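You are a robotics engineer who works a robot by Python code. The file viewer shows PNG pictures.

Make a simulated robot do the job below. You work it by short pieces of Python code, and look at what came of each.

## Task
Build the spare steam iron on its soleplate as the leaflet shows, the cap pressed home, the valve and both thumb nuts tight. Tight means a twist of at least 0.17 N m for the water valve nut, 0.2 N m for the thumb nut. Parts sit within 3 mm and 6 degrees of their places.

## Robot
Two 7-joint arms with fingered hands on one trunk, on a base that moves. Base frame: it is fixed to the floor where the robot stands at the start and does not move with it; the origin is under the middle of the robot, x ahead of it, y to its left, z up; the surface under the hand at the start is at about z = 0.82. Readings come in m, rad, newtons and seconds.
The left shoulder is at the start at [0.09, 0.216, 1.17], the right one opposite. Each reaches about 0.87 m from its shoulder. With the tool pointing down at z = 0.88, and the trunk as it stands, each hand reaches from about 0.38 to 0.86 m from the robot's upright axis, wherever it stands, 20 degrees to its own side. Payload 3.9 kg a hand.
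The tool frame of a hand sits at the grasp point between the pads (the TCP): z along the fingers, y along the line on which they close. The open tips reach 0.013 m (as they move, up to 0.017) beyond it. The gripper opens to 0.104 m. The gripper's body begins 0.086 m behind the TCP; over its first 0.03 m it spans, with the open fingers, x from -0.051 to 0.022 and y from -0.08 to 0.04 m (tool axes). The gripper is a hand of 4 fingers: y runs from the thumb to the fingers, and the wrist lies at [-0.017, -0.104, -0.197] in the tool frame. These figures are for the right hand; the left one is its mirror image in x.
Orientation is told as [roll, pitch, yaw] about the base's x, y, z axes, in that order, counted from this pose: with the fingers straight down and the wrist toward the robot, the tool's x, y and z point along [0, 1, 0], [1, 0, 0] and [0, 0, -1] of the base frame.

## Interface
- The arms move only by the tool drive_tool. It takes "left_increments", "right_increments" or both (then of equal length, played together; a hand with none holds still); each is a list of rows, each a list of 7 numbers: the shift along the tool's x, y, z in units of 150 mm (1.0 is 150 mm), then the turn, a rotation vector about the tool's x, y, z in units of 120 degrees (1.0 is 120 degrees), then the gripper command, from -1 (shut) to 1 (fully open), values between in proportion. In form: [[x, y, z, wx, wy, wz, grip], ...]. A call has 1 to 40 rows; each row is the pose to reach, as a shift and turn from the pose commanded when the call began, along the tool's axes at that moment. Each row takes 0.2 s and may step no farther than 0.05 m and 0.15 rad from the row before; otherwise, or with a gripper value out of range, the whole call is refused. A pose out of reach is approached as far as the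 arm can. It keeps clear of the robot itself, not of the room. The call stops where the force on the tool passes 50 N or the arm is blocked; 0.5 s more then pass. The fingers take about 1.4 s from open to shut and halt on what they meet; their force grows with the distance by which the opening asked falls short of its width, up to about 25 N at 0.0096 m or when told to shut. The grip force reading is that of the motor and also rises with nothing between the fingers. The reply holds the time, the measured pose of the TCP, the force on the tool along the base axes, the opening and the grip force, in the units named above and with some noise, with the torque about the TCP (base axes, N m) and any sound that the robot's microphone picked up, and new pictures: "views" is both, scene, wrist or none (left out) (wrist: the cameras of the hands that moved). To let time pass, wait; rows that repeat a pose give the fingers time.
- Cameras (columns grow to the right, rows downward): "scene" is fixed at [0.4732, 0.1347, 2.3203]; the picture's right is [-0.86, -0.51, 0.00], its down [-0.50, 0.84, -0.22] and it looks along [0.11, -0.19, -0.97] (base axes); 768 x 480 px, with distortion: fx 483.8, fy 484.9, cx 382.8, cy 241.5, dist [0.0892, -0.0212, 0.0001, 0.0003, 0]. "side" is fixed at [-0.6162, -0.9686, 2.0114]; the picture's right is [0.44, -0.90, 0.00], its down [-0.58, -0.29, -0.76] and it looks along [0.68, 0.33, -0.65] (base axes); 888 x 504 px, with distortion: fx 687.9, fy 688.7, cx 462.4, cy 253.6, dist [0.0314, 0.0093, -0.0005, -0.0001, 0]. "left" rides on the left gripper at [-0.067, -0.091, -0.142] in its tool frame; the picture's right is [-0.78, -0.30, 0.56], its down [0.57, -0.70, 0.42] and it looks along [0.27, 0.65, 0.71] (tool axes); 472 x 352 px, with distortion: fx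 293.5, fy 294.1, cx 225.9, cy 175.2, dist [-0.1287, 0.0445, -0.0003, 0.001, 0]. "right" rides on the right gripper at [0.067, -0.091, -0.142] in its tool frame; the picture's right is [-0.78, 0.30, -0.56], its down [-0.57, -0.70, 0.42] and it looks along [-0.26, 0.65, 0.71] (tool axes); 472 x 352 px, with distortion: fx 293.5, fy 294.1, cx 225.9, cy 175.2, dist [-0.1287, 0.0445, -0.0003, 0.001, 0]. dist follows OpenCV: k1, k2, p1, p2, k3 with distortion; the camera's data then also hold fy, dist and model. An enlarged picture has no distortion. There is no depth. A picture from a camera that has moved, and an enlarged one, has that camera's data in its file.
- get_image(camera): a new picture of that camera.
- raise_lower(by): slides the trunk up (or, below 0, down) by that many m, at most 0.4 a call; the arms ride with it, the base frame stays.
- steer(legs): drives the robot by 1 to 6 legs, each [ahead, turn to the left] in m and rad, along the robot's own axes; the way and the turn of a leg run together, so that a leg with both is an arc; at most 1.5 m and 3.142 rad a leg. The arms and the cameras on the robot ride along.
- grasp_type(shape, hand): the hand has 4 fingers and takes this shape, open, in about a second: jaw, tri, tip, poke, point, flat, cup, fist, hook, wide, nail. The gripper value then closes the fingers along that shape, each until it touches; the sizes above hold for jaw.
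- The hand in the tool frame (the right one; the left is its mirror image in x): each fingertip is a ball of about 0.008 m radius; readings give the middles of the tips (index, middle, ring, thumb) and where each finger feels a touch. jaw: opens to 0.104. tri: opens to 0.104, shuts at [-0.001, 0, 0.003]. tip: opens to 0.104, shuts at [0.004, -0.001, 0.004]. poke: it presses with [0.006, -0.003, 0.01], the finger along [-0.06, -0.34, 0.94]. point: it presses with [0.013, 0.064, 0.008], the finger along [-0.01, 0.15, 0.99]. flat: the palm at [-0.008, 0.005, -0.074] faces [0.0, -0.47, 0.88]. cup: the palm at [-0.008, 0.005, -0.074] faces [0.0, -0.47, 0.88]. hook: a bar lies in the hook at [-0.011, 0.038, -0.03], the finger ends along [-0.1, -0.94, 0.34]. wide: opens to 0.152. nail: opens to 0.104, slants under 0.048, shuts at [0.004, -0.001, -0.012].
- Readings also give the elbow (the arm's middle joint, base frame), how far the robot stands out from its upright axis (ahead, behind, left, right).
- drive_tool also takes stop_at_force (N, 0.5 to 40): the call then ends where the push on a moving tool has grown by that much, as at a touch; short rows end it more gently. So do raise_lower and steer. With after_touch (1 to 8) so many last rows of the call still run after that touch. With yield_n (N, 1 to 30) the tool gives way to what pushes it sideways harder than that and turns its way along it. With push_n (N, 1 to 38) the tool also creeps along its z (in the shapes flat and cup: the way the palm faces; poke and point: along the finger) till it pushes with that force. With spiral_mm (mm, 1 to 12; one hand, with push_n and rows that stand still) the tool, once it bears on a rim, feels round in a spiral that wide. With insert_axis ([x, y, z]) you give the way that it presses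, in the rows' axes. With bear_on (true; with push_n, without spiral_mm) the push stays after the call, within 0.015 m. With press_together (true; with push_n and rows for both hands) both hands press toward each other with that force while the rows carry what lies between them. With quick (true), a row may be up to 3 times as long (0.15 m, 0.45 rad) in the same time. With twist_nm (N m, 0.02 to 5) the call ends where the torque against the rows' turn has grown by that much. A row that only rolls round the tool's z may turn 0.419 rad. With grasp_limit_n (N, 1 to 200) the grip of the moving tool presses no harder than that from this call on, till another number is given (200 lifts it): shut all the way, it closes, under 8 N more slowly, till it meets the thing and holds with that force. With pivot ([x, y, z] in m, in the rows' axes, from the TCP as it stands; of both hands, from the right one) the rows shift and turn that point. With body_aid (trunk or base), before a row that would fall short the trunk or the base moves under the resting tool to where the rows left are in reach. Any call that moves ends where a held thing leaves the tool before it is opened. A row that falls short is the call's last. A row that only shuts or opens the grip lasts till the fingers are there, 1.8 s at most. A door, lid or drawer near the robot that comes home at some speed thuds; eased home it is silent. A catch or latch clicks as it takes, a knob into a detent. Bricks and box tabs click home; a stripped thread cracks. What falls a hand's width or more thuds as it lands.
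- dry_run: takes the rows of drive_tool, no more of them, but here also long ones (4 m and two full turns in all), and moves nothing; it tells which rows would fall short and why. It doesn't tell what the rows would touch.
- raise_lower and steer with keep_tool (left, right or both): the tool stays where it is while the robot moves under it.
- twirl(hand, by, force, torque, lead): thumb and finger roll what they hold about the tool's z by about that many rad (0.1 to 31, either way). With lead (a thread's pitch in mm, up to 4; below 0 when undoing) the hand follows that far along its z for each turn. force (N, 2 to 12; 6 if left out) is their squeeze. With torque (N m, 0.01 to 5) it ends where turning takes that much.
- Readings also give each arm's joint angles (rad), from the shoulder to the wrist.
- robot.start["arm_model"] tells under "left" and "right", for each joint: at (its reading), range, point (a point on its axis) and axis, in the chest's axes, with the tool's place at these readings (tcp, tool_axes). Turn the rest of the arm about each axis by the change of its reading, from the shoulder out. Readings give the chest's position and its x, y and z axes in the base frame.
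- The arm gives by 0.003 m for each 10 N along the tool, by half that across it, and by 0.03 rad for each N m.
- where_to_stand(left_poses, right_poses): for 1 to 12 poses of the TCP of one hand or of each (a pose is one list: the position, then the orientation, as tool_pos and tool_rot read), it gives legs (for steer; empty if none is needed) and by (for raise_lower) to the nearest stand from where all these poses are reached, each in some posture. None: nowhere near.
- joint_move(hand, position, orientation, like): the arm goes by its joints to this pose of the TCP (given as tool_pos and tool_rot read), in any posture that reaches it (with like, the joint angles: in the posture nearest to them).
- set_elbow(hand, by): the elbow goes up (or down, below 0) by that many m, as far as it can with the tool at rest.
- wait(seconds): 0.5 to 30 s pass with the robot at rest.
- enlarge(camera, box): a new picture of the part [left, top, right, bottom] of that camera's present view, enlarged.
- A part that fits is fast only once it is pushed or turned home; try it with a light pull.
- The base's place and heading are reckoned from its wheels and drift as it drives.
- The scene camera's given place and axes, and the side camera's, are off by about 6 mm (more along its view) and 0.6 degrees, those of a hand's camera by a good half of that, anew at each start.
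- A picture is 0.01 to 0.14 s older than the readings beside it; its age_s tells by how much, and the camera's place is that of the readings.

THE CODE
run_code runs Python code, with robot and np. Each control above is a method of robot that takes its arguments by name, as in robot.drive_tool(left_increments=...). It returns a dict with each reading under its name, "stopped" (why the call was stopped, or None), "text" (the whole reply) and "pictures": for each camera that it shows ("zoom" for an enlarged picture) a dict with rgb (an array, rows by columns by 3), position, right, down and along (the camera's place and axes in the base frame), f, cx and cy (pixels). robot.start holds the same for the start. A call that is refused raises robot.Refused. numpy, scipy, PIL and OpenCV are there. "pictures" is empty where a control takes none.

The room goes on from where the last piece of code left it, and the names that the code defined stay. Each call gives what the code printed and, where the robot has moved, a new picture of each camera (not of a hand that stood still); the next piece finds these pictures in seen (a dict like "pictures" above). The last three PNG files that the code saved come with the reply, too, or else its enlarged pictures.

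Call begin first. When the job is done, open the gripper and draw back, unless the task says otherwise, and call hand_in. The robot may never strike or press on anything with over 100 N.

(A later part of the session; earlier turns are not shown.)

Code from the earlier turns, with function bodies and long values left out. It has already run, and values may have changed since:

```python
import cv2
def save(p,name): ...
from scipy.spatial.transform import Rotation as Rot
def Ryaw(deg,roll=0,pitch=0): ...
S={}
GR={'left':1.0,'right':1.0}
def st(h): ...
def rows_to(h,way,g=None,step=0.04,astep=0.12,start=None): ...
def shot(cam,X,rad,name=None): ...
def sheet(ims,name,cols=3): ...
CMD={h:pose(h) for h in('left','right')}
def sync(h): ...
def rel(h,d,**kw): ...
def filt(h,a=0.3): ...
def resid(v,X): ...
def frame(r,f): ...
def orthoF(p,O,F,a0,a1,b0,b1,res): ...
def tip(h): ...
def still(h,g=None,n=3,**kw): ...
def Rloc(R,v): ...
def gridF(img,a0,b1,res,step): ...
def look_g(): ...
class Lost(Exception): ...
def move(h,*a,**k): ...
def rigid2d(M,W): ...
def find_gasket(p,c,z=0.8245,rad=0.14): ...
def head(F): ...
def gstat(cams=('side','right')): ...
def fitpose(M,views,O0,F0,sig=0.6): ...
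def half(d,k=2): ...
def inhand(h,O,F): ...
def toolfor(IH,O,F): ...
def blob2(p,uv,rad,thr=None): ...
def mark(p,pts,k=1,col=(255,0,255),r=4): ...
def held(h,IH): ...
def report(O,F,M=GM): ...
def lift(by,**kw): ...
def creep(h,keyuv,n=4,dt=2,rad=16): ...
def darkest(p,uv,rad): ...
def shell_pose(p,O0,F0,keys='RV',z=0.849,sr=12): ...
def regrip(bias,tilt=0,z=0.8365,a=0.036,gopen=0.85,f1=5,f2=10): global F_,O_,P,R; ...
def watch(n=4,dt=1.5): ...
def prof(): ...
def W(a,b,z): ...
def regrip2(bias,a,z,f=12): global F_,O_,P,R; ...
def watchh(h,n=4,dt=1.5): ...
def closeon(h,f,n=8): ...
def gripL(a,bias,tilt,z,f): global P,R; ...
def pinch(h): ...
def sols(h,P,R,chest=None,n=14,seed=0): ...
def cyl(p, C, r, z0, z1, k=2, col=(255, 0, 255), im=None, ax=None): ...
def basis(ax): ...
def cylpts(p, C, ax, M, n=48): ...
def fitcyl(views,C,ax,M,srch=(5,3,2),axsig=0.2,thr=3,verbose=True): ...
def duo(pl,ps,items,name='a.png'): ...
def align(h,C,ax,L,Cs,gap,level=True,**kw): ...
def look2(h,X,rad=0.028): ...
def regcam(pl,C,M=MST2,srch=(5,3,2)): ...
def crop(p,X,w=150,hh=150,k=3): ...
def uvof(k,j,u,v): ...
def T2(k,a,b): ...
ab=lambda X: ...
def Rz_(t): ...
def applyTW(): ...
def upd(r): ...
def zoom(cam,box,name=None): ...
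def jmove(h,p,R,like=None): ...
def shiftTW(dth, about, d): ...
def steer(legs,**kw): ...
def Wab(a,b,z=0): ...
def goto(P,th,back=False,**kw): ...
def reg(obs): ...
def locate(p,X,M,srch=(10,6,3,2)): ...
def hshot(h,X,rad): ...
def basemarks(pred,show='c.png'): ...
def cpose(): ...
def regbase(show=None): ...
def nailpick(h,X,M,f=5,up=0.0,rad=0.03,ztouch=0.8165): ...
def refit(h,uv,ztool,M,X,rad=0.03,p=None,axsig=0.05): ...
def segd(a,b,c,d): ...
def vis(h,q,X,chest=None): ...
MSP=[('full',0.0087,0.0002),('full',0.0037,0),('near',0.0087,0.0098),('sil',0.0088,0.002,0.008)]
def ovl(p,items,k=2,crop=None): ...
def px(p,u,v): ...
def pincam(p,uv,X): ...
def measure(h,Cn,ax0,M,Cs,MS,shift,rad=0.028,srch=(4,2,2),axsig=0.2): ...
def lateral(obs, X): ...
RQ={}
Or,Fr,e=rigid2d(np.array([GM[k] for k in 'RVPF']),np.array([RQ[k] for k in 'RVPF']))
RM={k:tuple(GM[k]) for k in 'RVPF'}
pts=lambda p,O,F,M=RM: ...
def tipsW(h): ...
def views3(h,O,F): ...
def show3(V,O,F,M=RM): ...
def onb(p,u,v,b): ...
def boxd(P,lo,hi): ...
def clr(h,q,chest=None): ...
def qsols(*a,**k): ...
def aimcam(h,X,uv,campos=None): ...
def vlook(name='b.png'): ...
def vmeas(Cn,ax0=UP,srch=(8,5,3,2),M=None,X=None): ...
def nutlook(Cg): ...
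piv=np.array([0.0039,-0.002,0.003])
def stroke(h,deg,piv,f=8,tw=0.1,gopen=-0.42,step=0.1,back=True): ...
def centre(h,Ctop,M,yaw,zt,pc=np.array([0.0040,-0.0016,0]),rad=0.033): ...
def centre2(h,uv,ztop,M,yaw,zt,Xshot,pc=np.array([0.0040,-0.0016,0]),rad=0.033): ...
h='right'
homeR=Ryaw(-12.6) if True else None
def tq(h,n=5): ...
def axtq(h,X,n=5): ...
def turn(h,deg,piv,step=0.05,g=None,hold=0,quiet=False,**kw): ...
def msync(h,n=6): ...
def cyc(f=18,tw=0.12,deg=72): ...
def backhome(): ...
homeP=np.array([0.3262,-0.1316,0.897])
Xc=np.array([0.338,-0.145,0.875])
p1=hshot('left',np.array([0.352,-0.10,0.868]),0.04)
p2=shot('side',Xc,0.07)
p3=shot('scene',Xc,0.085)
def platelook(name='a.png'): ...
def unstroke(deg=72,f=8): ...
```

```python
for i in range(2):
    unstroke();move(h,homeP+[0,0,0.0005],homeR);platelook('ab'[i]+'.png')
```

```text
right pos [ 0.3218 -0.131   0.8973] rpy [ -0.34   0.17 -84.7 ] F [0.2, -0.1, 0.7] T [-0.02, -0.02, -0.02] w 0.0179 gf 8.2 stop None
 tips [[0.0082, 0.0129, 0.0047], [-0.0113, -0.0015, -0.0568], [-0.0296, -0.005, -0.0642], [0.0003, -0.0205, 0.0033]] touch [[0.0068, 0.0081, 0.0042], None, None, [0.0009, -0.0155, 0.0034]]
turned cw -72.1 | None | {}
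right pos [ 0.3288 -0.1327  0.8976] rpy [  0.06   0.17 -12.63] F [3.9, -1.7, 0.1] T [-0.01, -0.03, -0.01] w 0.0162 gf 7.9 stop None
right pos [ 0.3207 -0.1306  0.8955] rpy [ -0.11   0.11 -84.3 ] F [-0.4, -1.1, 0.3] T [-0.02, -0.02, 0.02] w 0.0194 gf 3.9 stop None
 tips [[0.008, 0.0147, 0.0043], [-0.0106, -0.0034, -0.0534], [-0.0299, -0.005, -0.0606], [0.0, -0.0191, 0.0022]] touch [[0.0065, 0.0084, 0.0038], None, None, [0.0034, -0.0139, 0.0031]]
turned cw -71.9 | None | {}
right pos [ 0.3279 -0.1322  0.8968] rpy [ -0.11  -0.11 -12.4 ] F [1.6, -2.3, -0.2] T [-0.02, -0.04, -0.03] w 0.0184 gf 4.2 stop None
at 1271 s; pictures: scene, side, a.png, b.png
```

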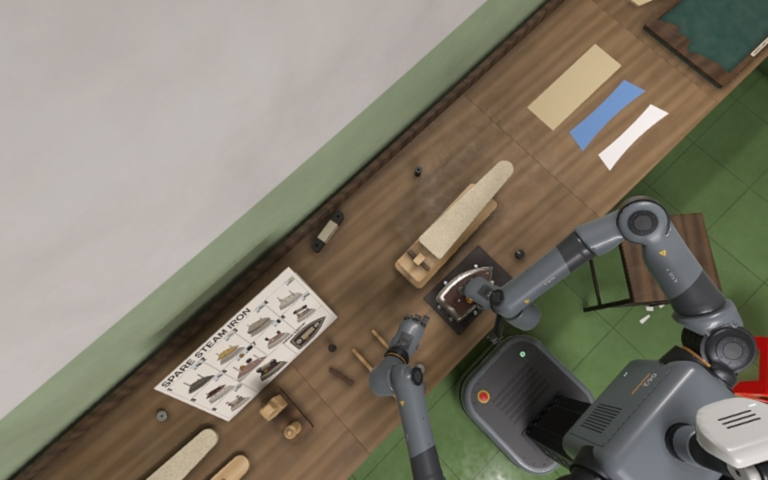

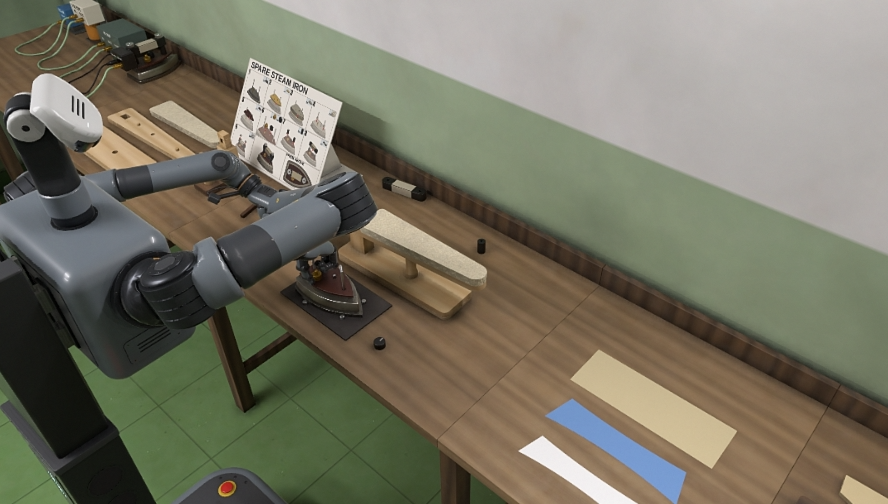

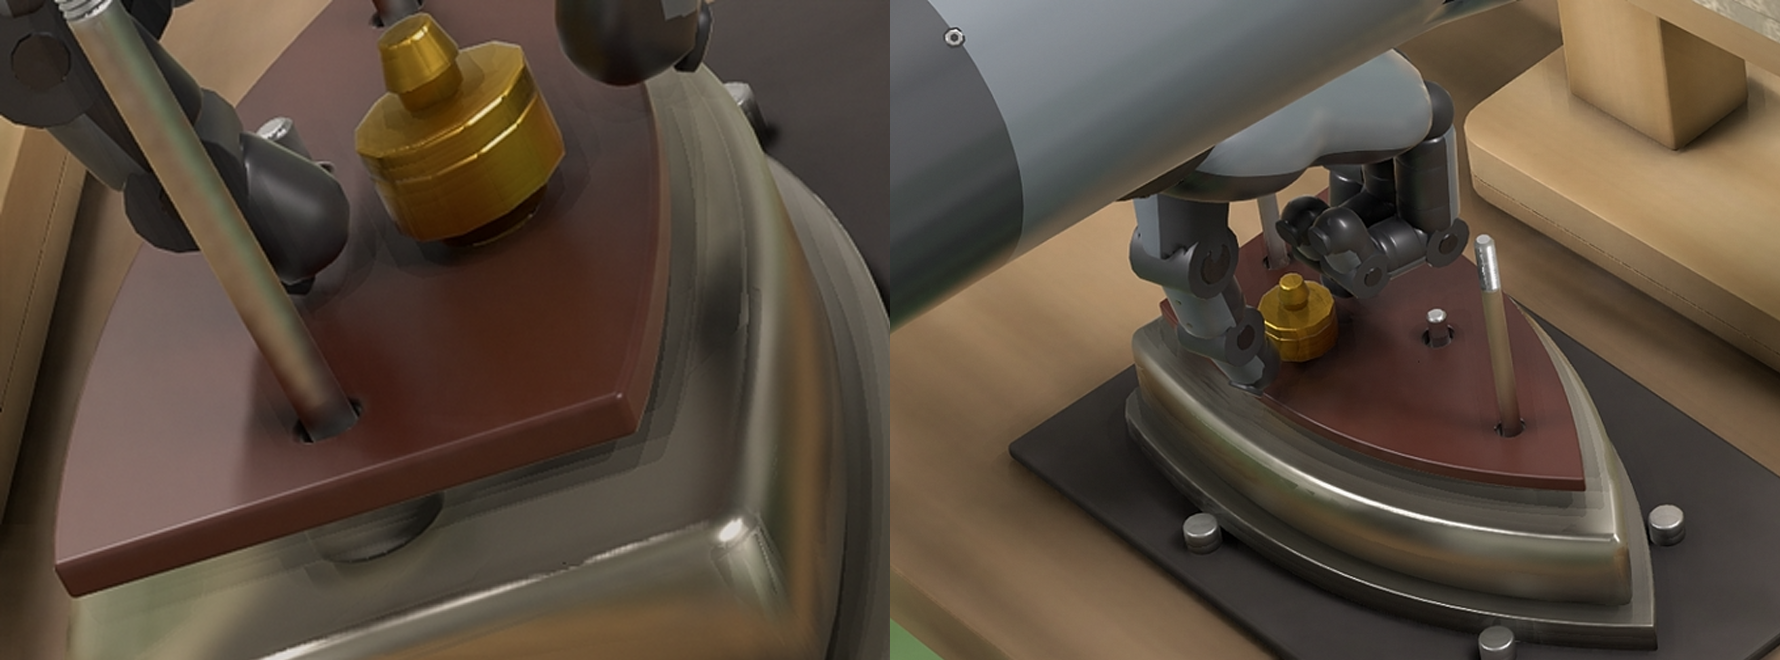

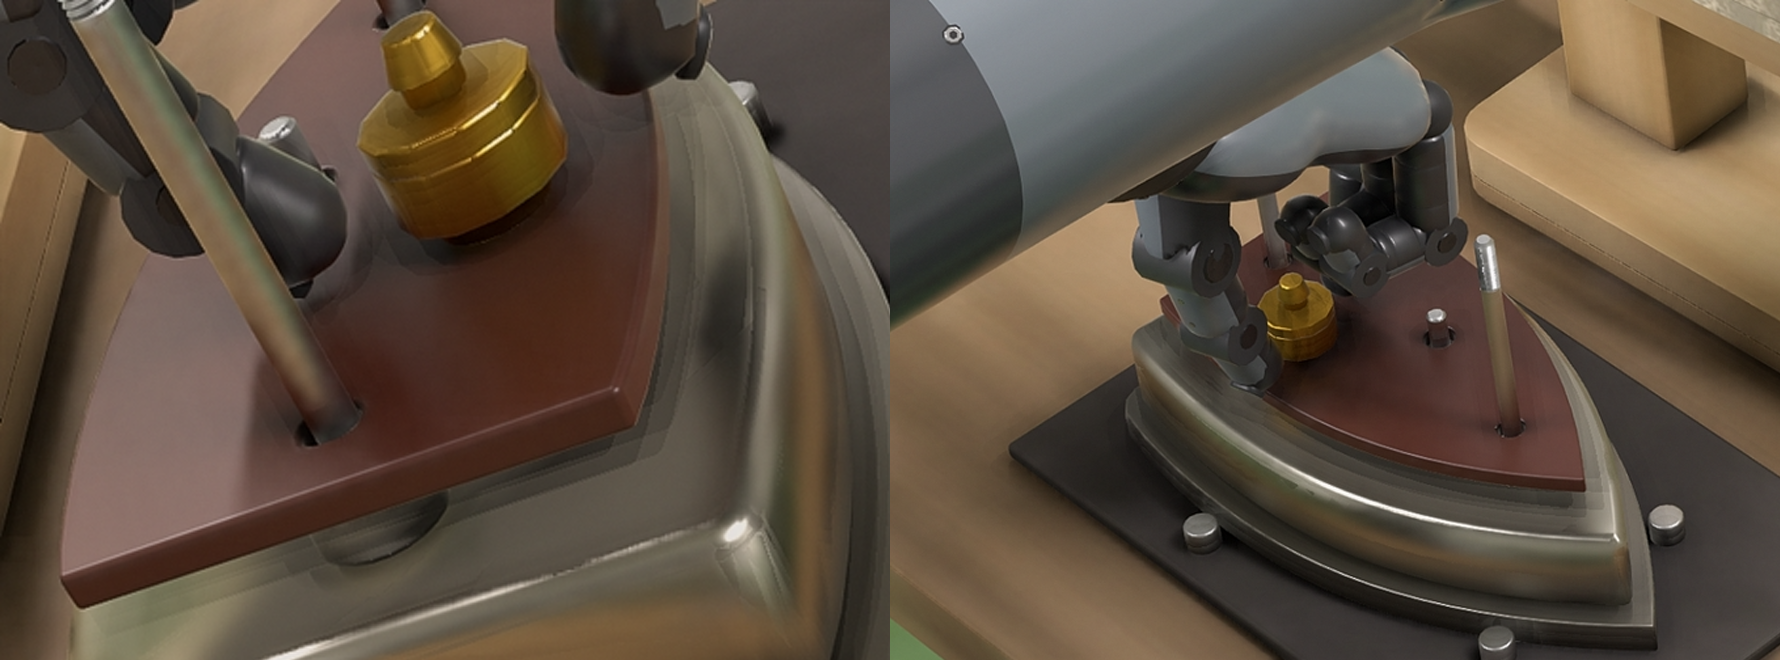

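```python
unstroke();move(h,homeP+[0,0,0.0005],homeR);platelook('b.png');C=nutlook(np.array([0.3276,-0.1227,0.9086]))
```

```text
right pos [ 0.3219 -0.1284  0.8963] rpy [  0.     0.11 -84.65] F [-0.6, 2.3, 0.2] T [0.01, -0.01, 0.02] w 0.0195 gf 3.7 stop None
 tips [[0.008, 0.0152, 0.0042], [-0.0115, -0.0031, -0.0525], [-0.0293, -0.0055, -0.0603], [0.0001, -0.0195, 0.002]] touch [[0.0076, 0.0086, 0.004], None, None, [0.0018, -0.0132, 0.0012]]
turned cw -71.8 | None | {}
right pos [ 0.3267 -0.1322  0.8966] rpy [  0.    -0.06 -12.85] F [-1.1, 0.7, -0.2] T [-0.02, 0.02, -0.01] w 0.0188 gf 7.8 stop None
fit C [ 0.3274 -0.1227  0.9085] tilt xy deg [-1.   2.2] med res px 0.74
above plate 0.04 off [1.  0.5]
at 1287 s; pictures: scene, side, b.png, a.png
```

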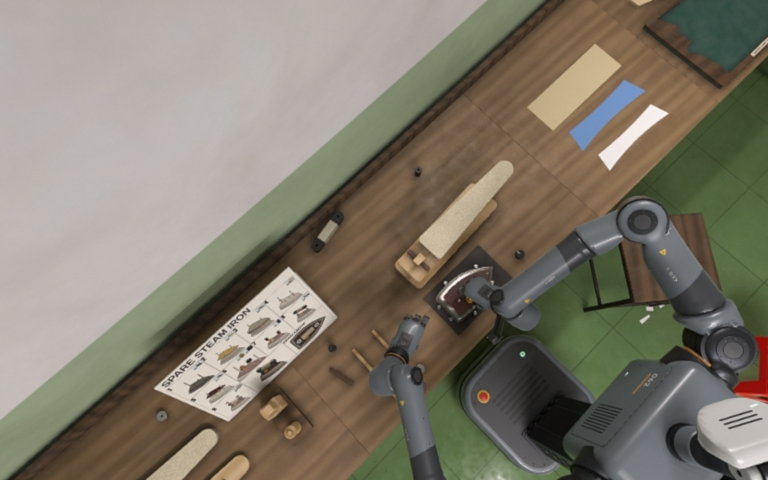

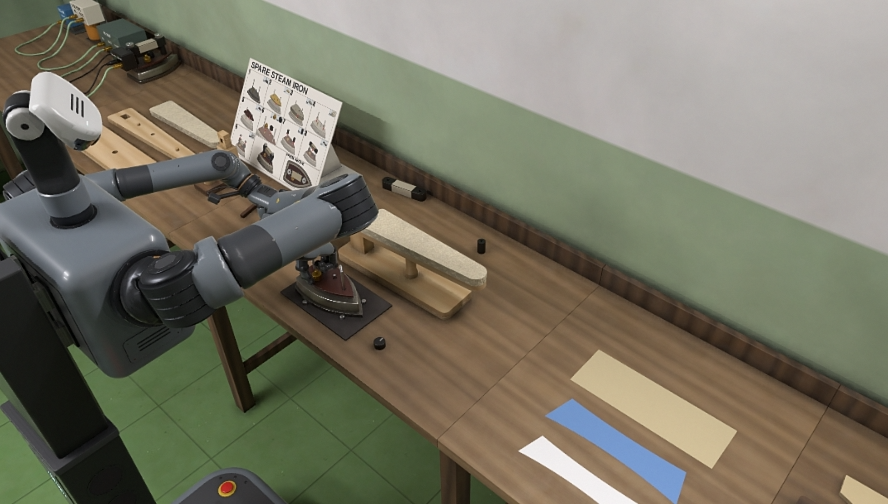

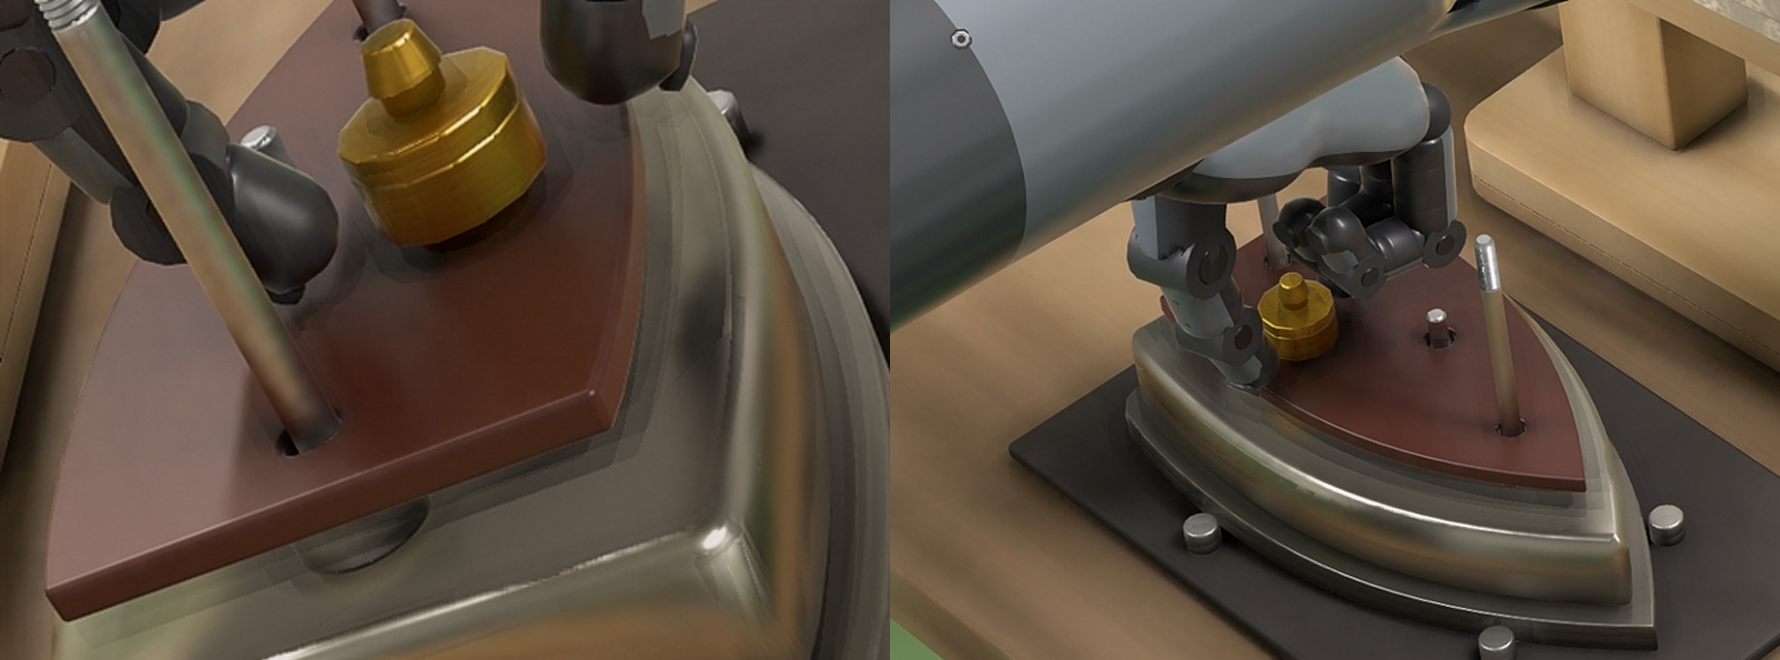

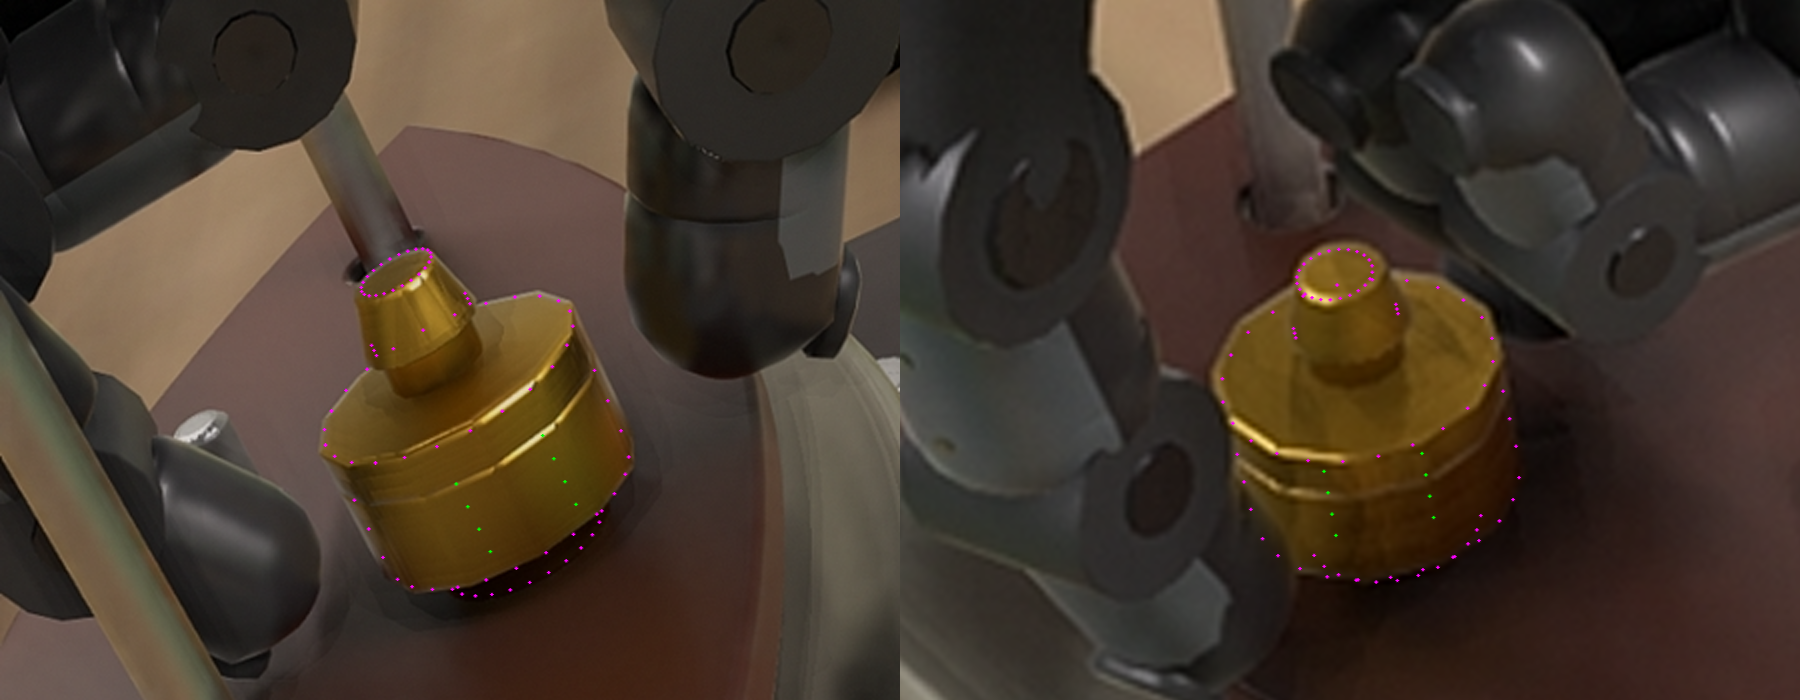

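```python
def tiltR(yaw,th):
    # tool tilted so that fingers lean forward (along +y heading) by th
    R=Ryaw(yaw);return R@Rot.from_rotvec([-np.radians(th),0,0]).as_matrix()
print(tiltR(-90,40).round(2))
pk_=np.array([-0.006,-0.003,0.01])
Xh=Wab(0.004,0.029,0.8815);print(Xh)
for yw in (-85,-95,-105):
  for th in (30,40,48):
    R=tiltR(yw,th);p=Xh+[0,0,0.02]-R@pk_
    rows=rows_to('left',[(p,R)],None,0.04,0.12,start=CMD['left'])
    print(yw,th,robot.dry_run(left_increments=rows)['text'][:250])
```

```text
[[ 1.    0.    0.  ]
 [ 0.   -0.77 -0.64]
 [ 0.    0.64 -0.77]]
[ 0.3815 -0.1058  0.8815]
-85 30 every row is in reach
left fingertips at the last pose, as now bent (base frame): [[0.381, -0.138, 0.921], [0.398, -0.087, 0.948], [0.416, -0.077, 0.954], [0.387, -0.089, 0.894]]
-85 40 every row is in reach
left fingertips at the last pose, as now bent (base frame): [[0.381, -0.135, 0.925], [0.397, -0.079, 0.943], [0.415, -0.068, 0.947], [0.387, -0.09, 0.889]]
-85 48 every row is in reach
left fingertips at the last pose, as now bent (base frame): [[0.381, -0.131, 0.927], [0.396, -0.073, 0.938], [0.415, -0.063, 0.941], [0.387, -0.092, 0.886]]
-95 30 every row is in reach
left fingertips at the last pose, as now bent (base frame): [[0.377, -0.138, 0.921], [0.402, -0.09, 0.948], [0.422, -0.084, 0.954], [0.391, -0.09, 0.894]]
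-95 40 every row is in reach
left fingertips at the last pose, as now bent (base frame): [[0.378, -0.134, 0.925], [0.403, -0.082, 0.943], [0.423, -0.075, 0.947], [0.391, -0.091, 0.889]]
-95 48 every row is in reach
left fingertips at the last pose, as now bent (base frame): [[0.378, -0.131, 0.927], [0.404, -0.076, 0.938], [0.423, -0.069, 0.941], [0.391, -0.093, 0.886]]
-105 30 every row is in reach
left fingertips at the last pose, as now bent (base frame): [[0.374, -0.137, 0.921], [0.406, -0.093, 0.948], [0.427, -0.091, 0.954], [0.395, -0.092, 0.894]]
-105 40 every row is in reach
left fingertips at the last pose, as now bent (base frame): [[0.375, -0.133, 0.925], [0.408, -0.086, 0.943], [0.429, -0.082, 0.947], [0.395, -0.093, 0.889]]
-105 48 every row is in reach
left fingertips at the last pose, as now bent (base frame): [[0.376, -0.129, 0.927], [0.41, -0.08, 0.938], [0.431, -0.077, 0.941], [0.395, -0.095, 0.886]]
at 1287 s; pictures: scene, side
```

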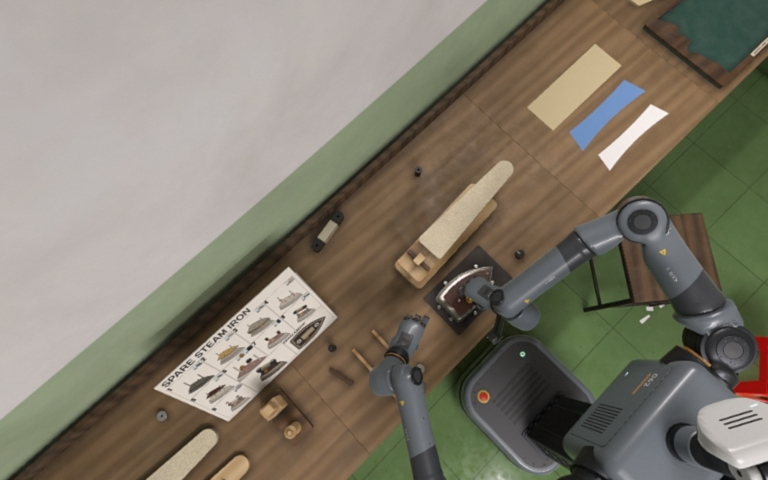

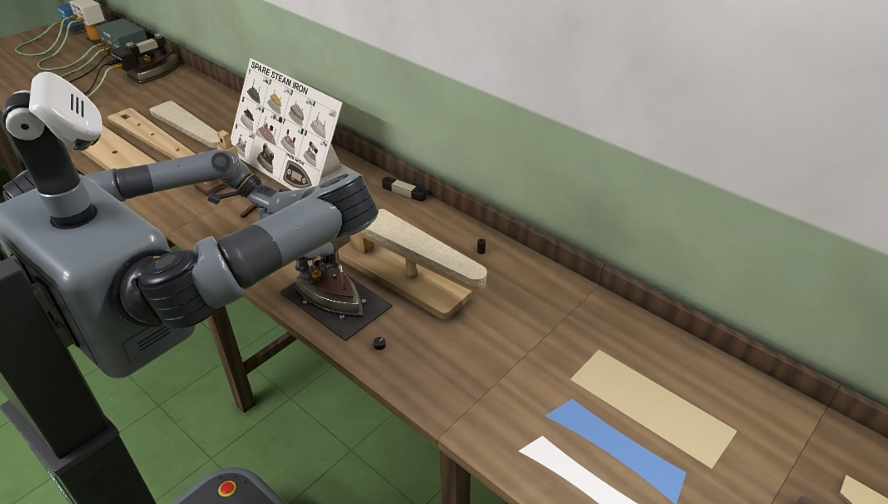

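```python
msync('left',3)
r=upd(robot.grasp_type(shape='poke',hand='left'));print(S['left_fingertips'],S['left_grip_width']);GR['left']=1
RH=tiltR(-95,36);pH=Xh-RH@pk_
back=-np.array([np.cos(np.radians(-95)),np.sin(np.radians(-95)),0])
move('left',pH+back*0.06+[0,0,0.03],RH,step=0.02,check=True);st('left');print(S['left_fingertips'],S['left_joint angles'],clr('left',S['left_joint angles']))
p1=shot('scene',Xh,0.14);p2=shot('side',Xh,0.12);save(p1,'a.png');save(p2,'b.png')
```

```text
msync [0.4142 0.0211 0.9   ] [ -5.9  -17.53 -81.15]
[[-0.006, -0.0039, 0.002], [0.0113, -0.0026, -0.0447], [0.0302, -0.0059, -0.0481], [-0.0176, 0.002, -0.033]] 0.0
left pos [ 0.393  -0.0432  0.9207] rpy [  0.29 -35.92 -95.3 ] F [-0.4, -1.1, -0.3] T [0.01, 0.01, 0.0] w 0.0 gf 0.1 stop None
[[-0.0054, -0.0117, -0.002], [0.0107, -0.0033, -0.0452], [0.0305, -0.0069, -0.0539], [-0.0167, -0.0028, -0.0347]] [0.271, 0.763, -0.342, 1.749, 1.946, -1.031, -1.218] {'board': 0.145, 'studs': 0.166, 'table': 0.133, 'leaflet': 0.189}
at 1291 s; pictures: scene, left, side, a.png, b.png
```

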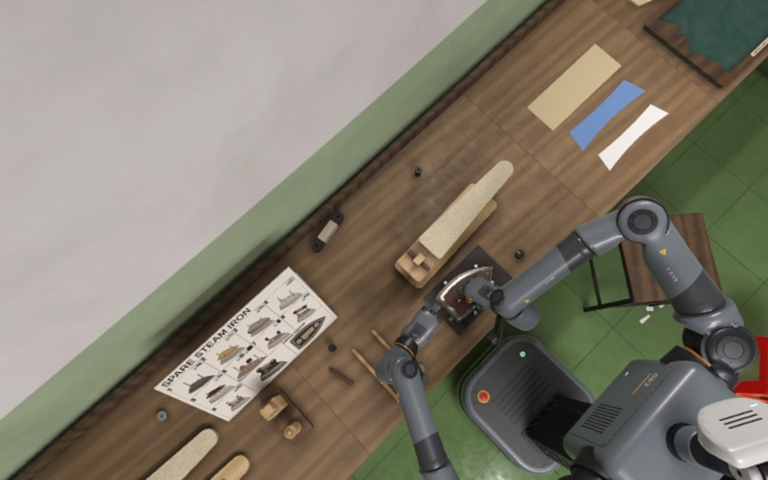

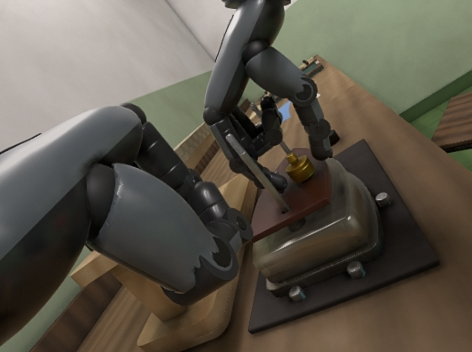

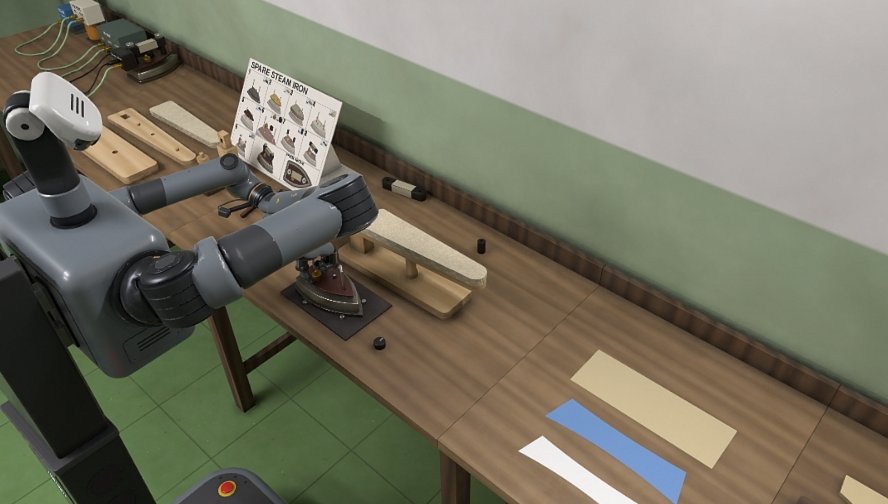

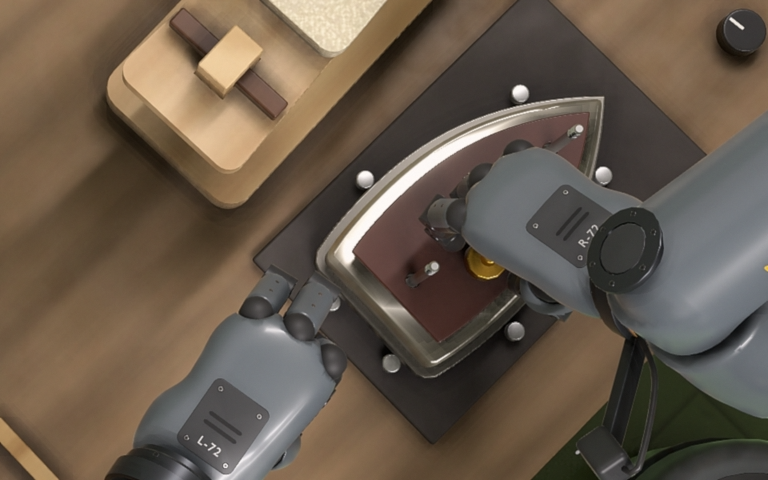

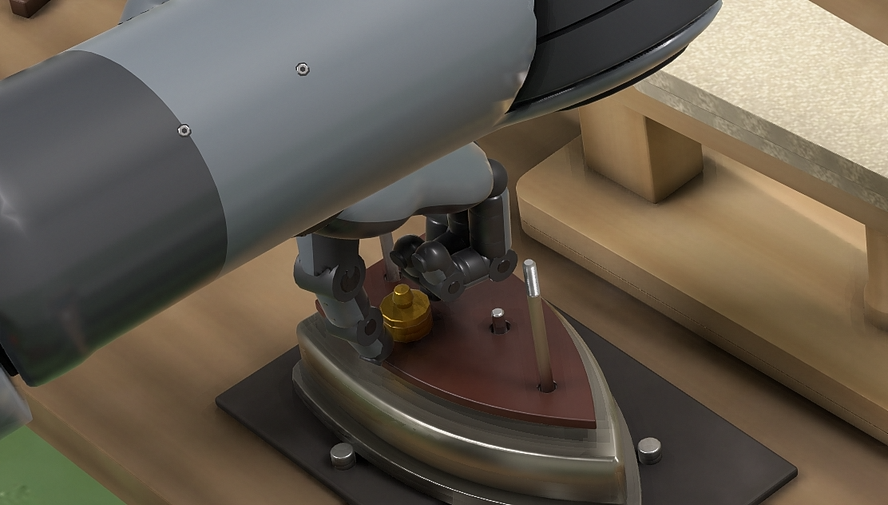

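```python
still('left',g=1,n=4);print(S['left_fingertips'],GR)
p1=hshot('left',Wab(-0.03,0,0.85),0.045);p2=hshot('left',Wab(-0.03,-0.03,0.84),0.02)
sheet([cv2.resize(p['rgb'],None,fx=1.9,fy=1.9,interpolation=cv2.INTER_CUBIC) for p in (p1,p2)],'a.png',2)
```

```text
[[-0.0056, -0.0108, -0.0013], [0.0107, -0.0033, -0.0452], [0.0305, -0.0069, -0.0539], [-0.0173, -0.0027, -0.0351]] {'left': 1, 'right': -0.42}
at 1292 s; pictures: scene, side, a.png
```

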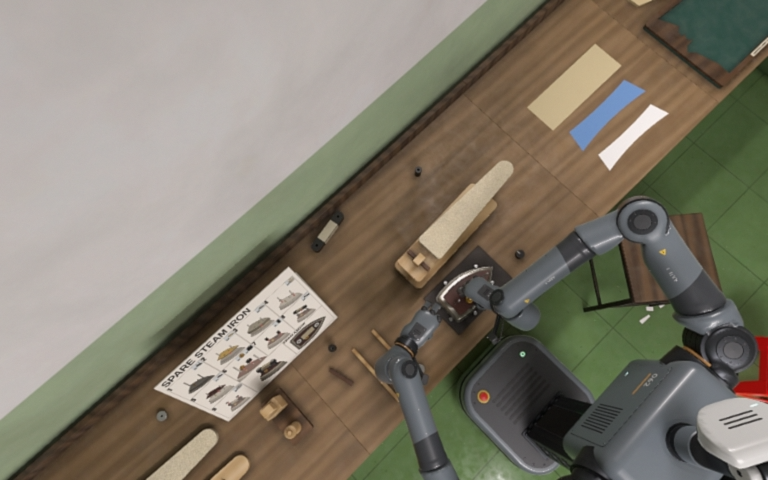

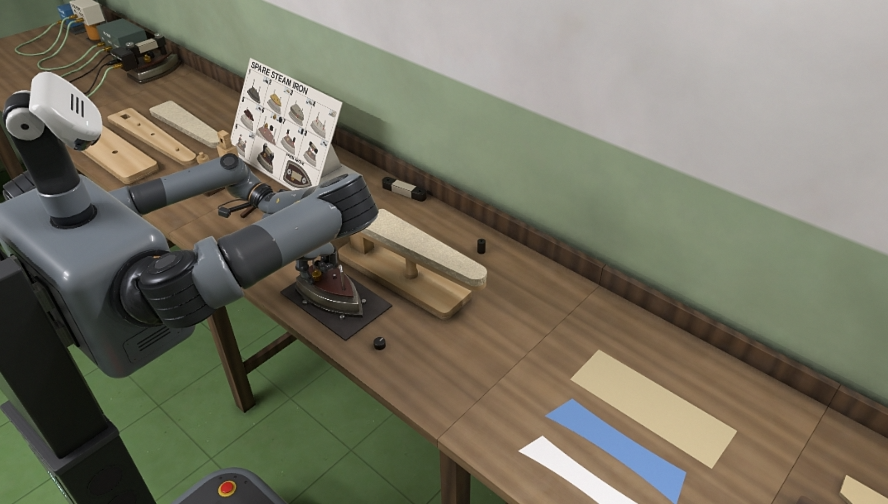

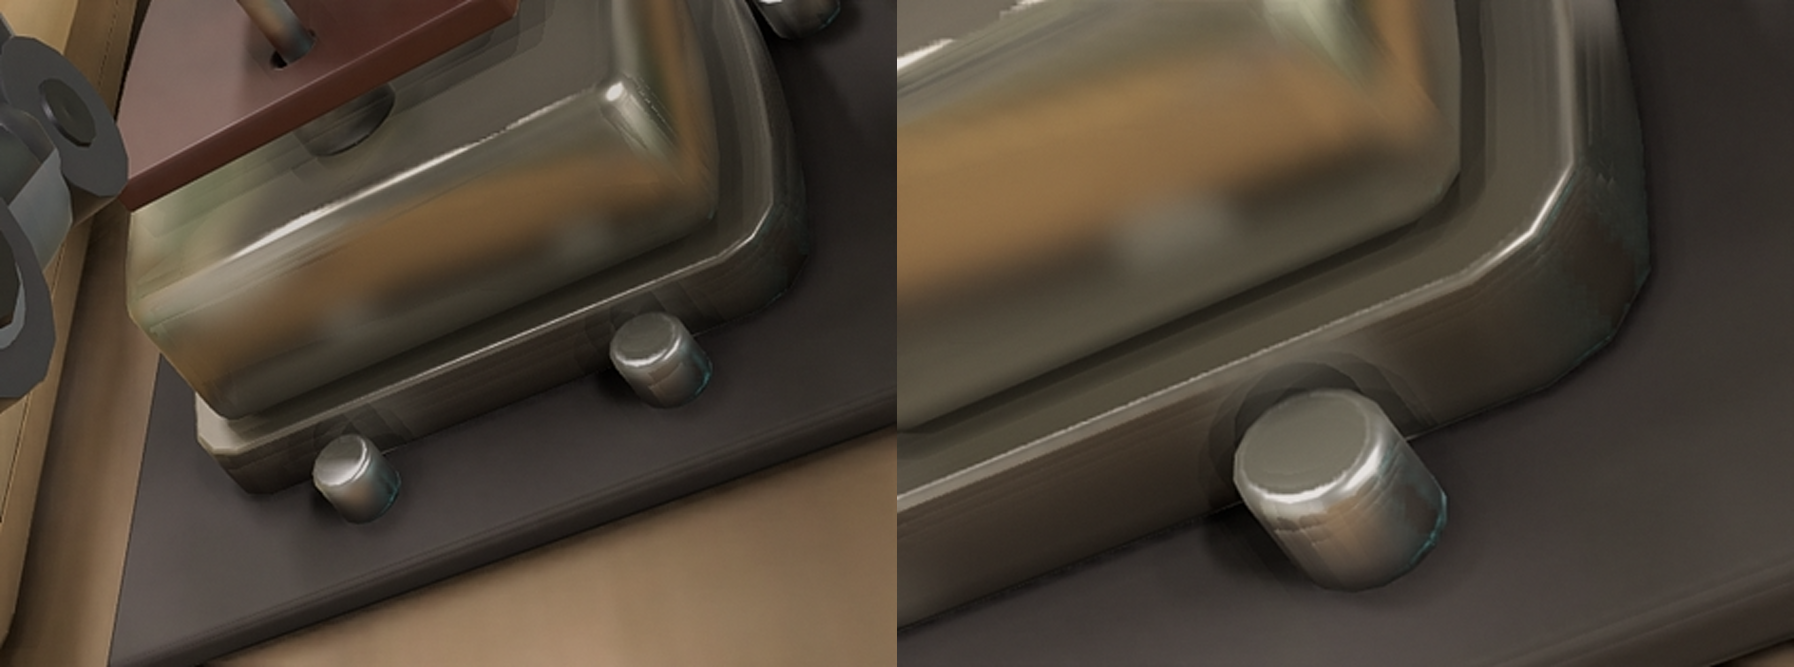

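```python
still('left',g=-1,n=6,grasp_limit_n=200);print(S['left_fingertips'],S['left_finger_force'])
r=upd(robot.wait(seconds=1.0));print(S['left_fingertips'],S['left_finger_force'])
```

```text
[[-0.0056, -0.0108, -0.0013], [0.0107, -0.0033, -0.0452], [0.0305, -0.0069, -0.0539], [-0.0173, -0.0027, -0.0351]] 0.0
[[-0.0056, -0.0108, -0.0013], [0.0107, -0.0033, -0.0452], [0.0305, -0.0069, -0.0539], [-0.0173, -0.0027, -0.0351]] 0.0
at 1295 s; pictures: scene, side
```

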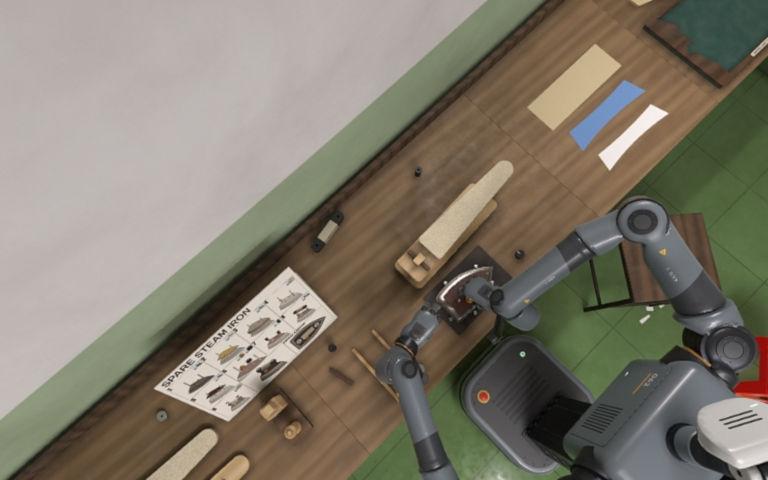

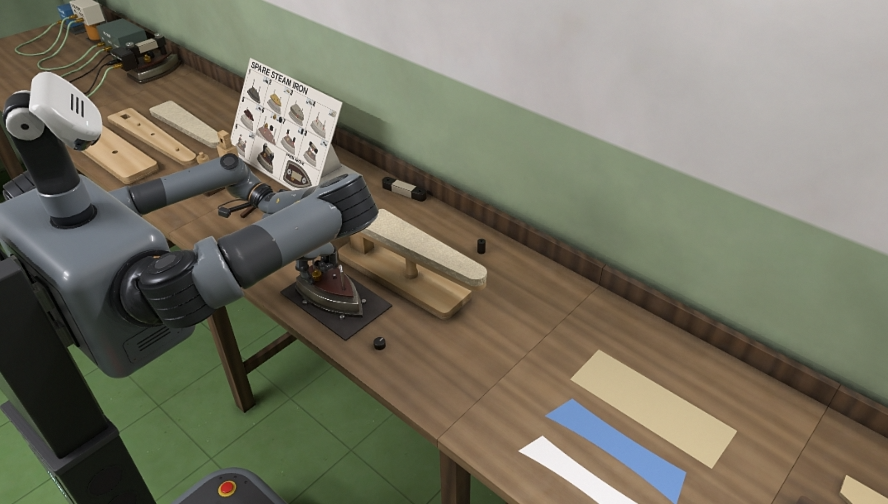

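```python
bl=np.array(S['left_fingertips'][0])
turn('right',10,piv,step=0.1,quiet=True)
pH=Xh+[0,0,0.008]-RH@bl
move('left',pH+back*0.03+[0,0,0.012],RH,step=0.01,stop_at_force=3)
move('left',pH+[0,0,0.010],RH,step=0.005,stop_at_force=3);st('left');st('right')
p1=shot('scene',Xh,0.06);p2=hshot('left',Xh,0.05)
sheet([p1['rgb'],cv2.resize(p2['rgb'],(644,480),interpolation=cv2.INTER_CUBIC)],'a.png',2)
```

```text
left pos [ 0.3844 -0.1144  0.9043] rpy [  0.17 -35.92 -95.36] F [-0.4, 1.3, -0.3] T [-0.02, -0.02, -0.01] w 0.0 gf 0.1 stop None
right pos [ 0.3263 -0.1327  0.8963] rpy [  0.11  -0.17 -22.65] F [-0.2, -1.1, -0.4] T [0.02, -0.02, -0.04] w 0.0307 gf 0.2 stop None
at 1300 s; pictures: scene, right, left, side, a.png
```

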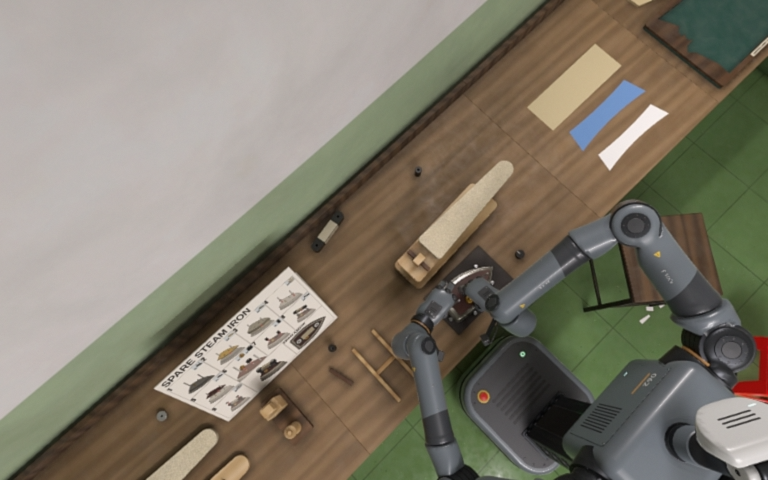

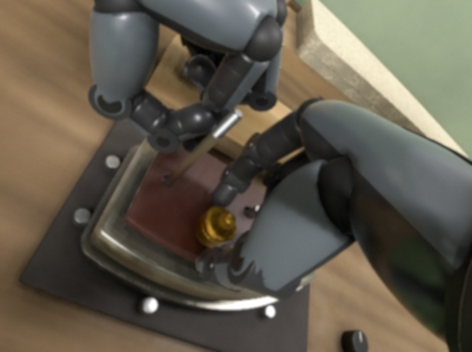

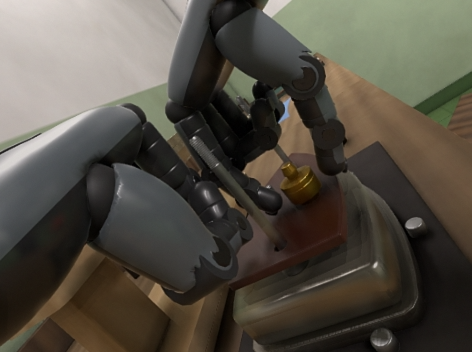

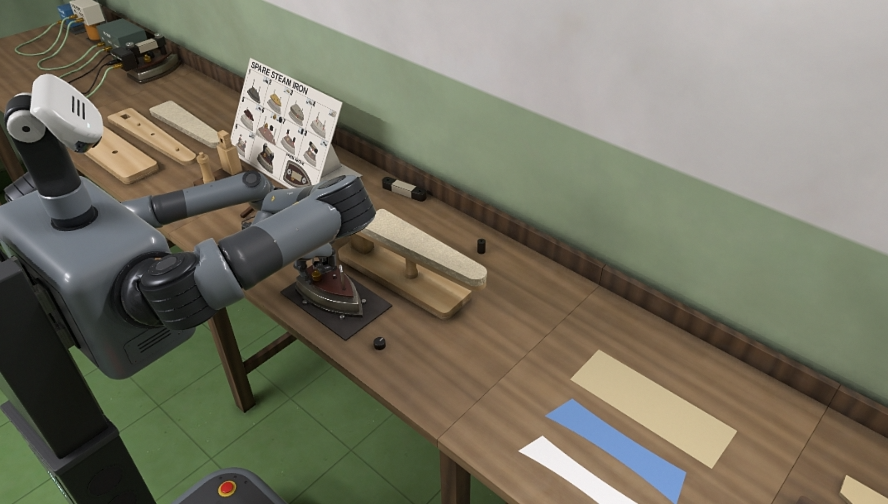

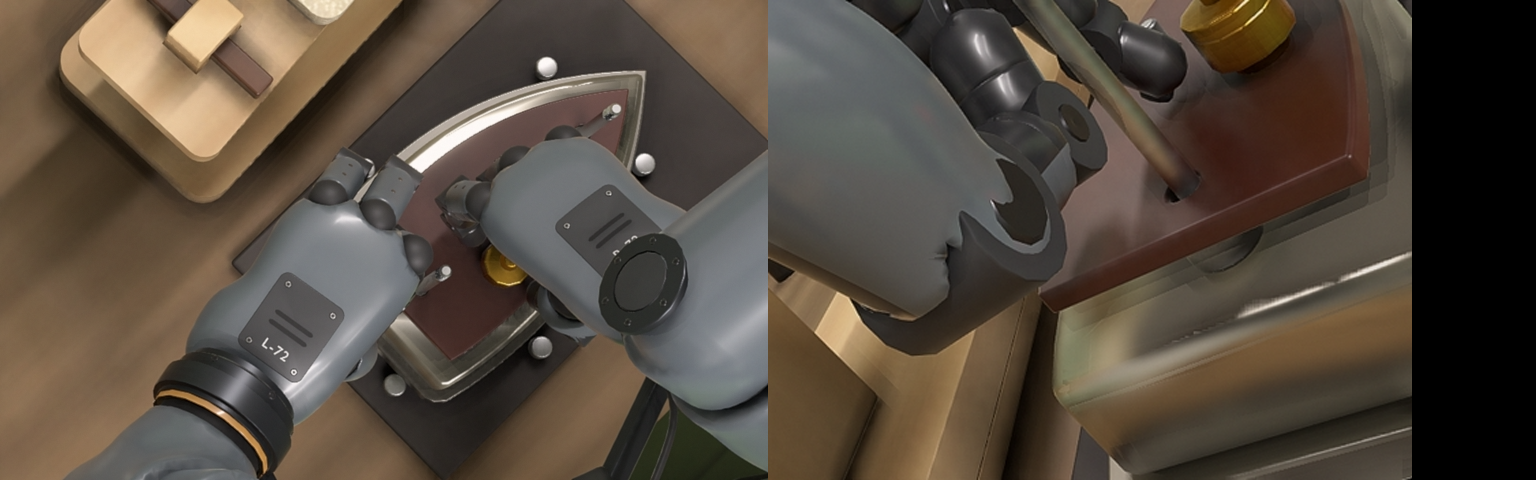

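```python
r=move('left',pH+[0,0,-0.004],RH,step=0.001,stop_at_force=2.5);st('left');print(S.get('left_touch'),S['left_fingertips'],pH)
T,F=tq('left',3);print(T,F)
p1=hshot('right',Xh,0.04);p2=hshot('left',Xh,0.05)
sheet([cv2.resize(p['rgb'],None,fx=1.9,fy=1.9,interpolation=cv2.INTER_CUBIC) for p in (p1,p2)],'a.png',2)
```

```text
STOPPED stopped in row 15 (left hand): the force on the tool changed by as much as was asked; the commanded pose now lies on the row's line, as far along as the tool got
left pos [ 0.3857 -0.114   0.8909] rpy [  0.17 -35.92 -95.36] F [0.5, 0.9, 0.9] T [-0.03, -0.01, 0.02] w 0.0 gf 0.2 stop stopped in row 15 (left hand): the force on the tool changed by as much as was asked; the commanded pose now lies on the row's line, as far along as the tool got
[[-0.0061, -0.0121, 0.0045], None, None, None] [[-0.0061, -0.0077, 0.0007], [0.0107, -0.0033, -0.0452], [0.0305, -0.0069, -0.0539], [-0.0173, -0.0027, -0.0351]] [ 0.3863 -0.1157  0.8948]
[-0.      0.0033  0.0167] [-0.1333 -0.2667 -0.2   ]
at 1305 s; pictures: scene, left, side, a.png
```

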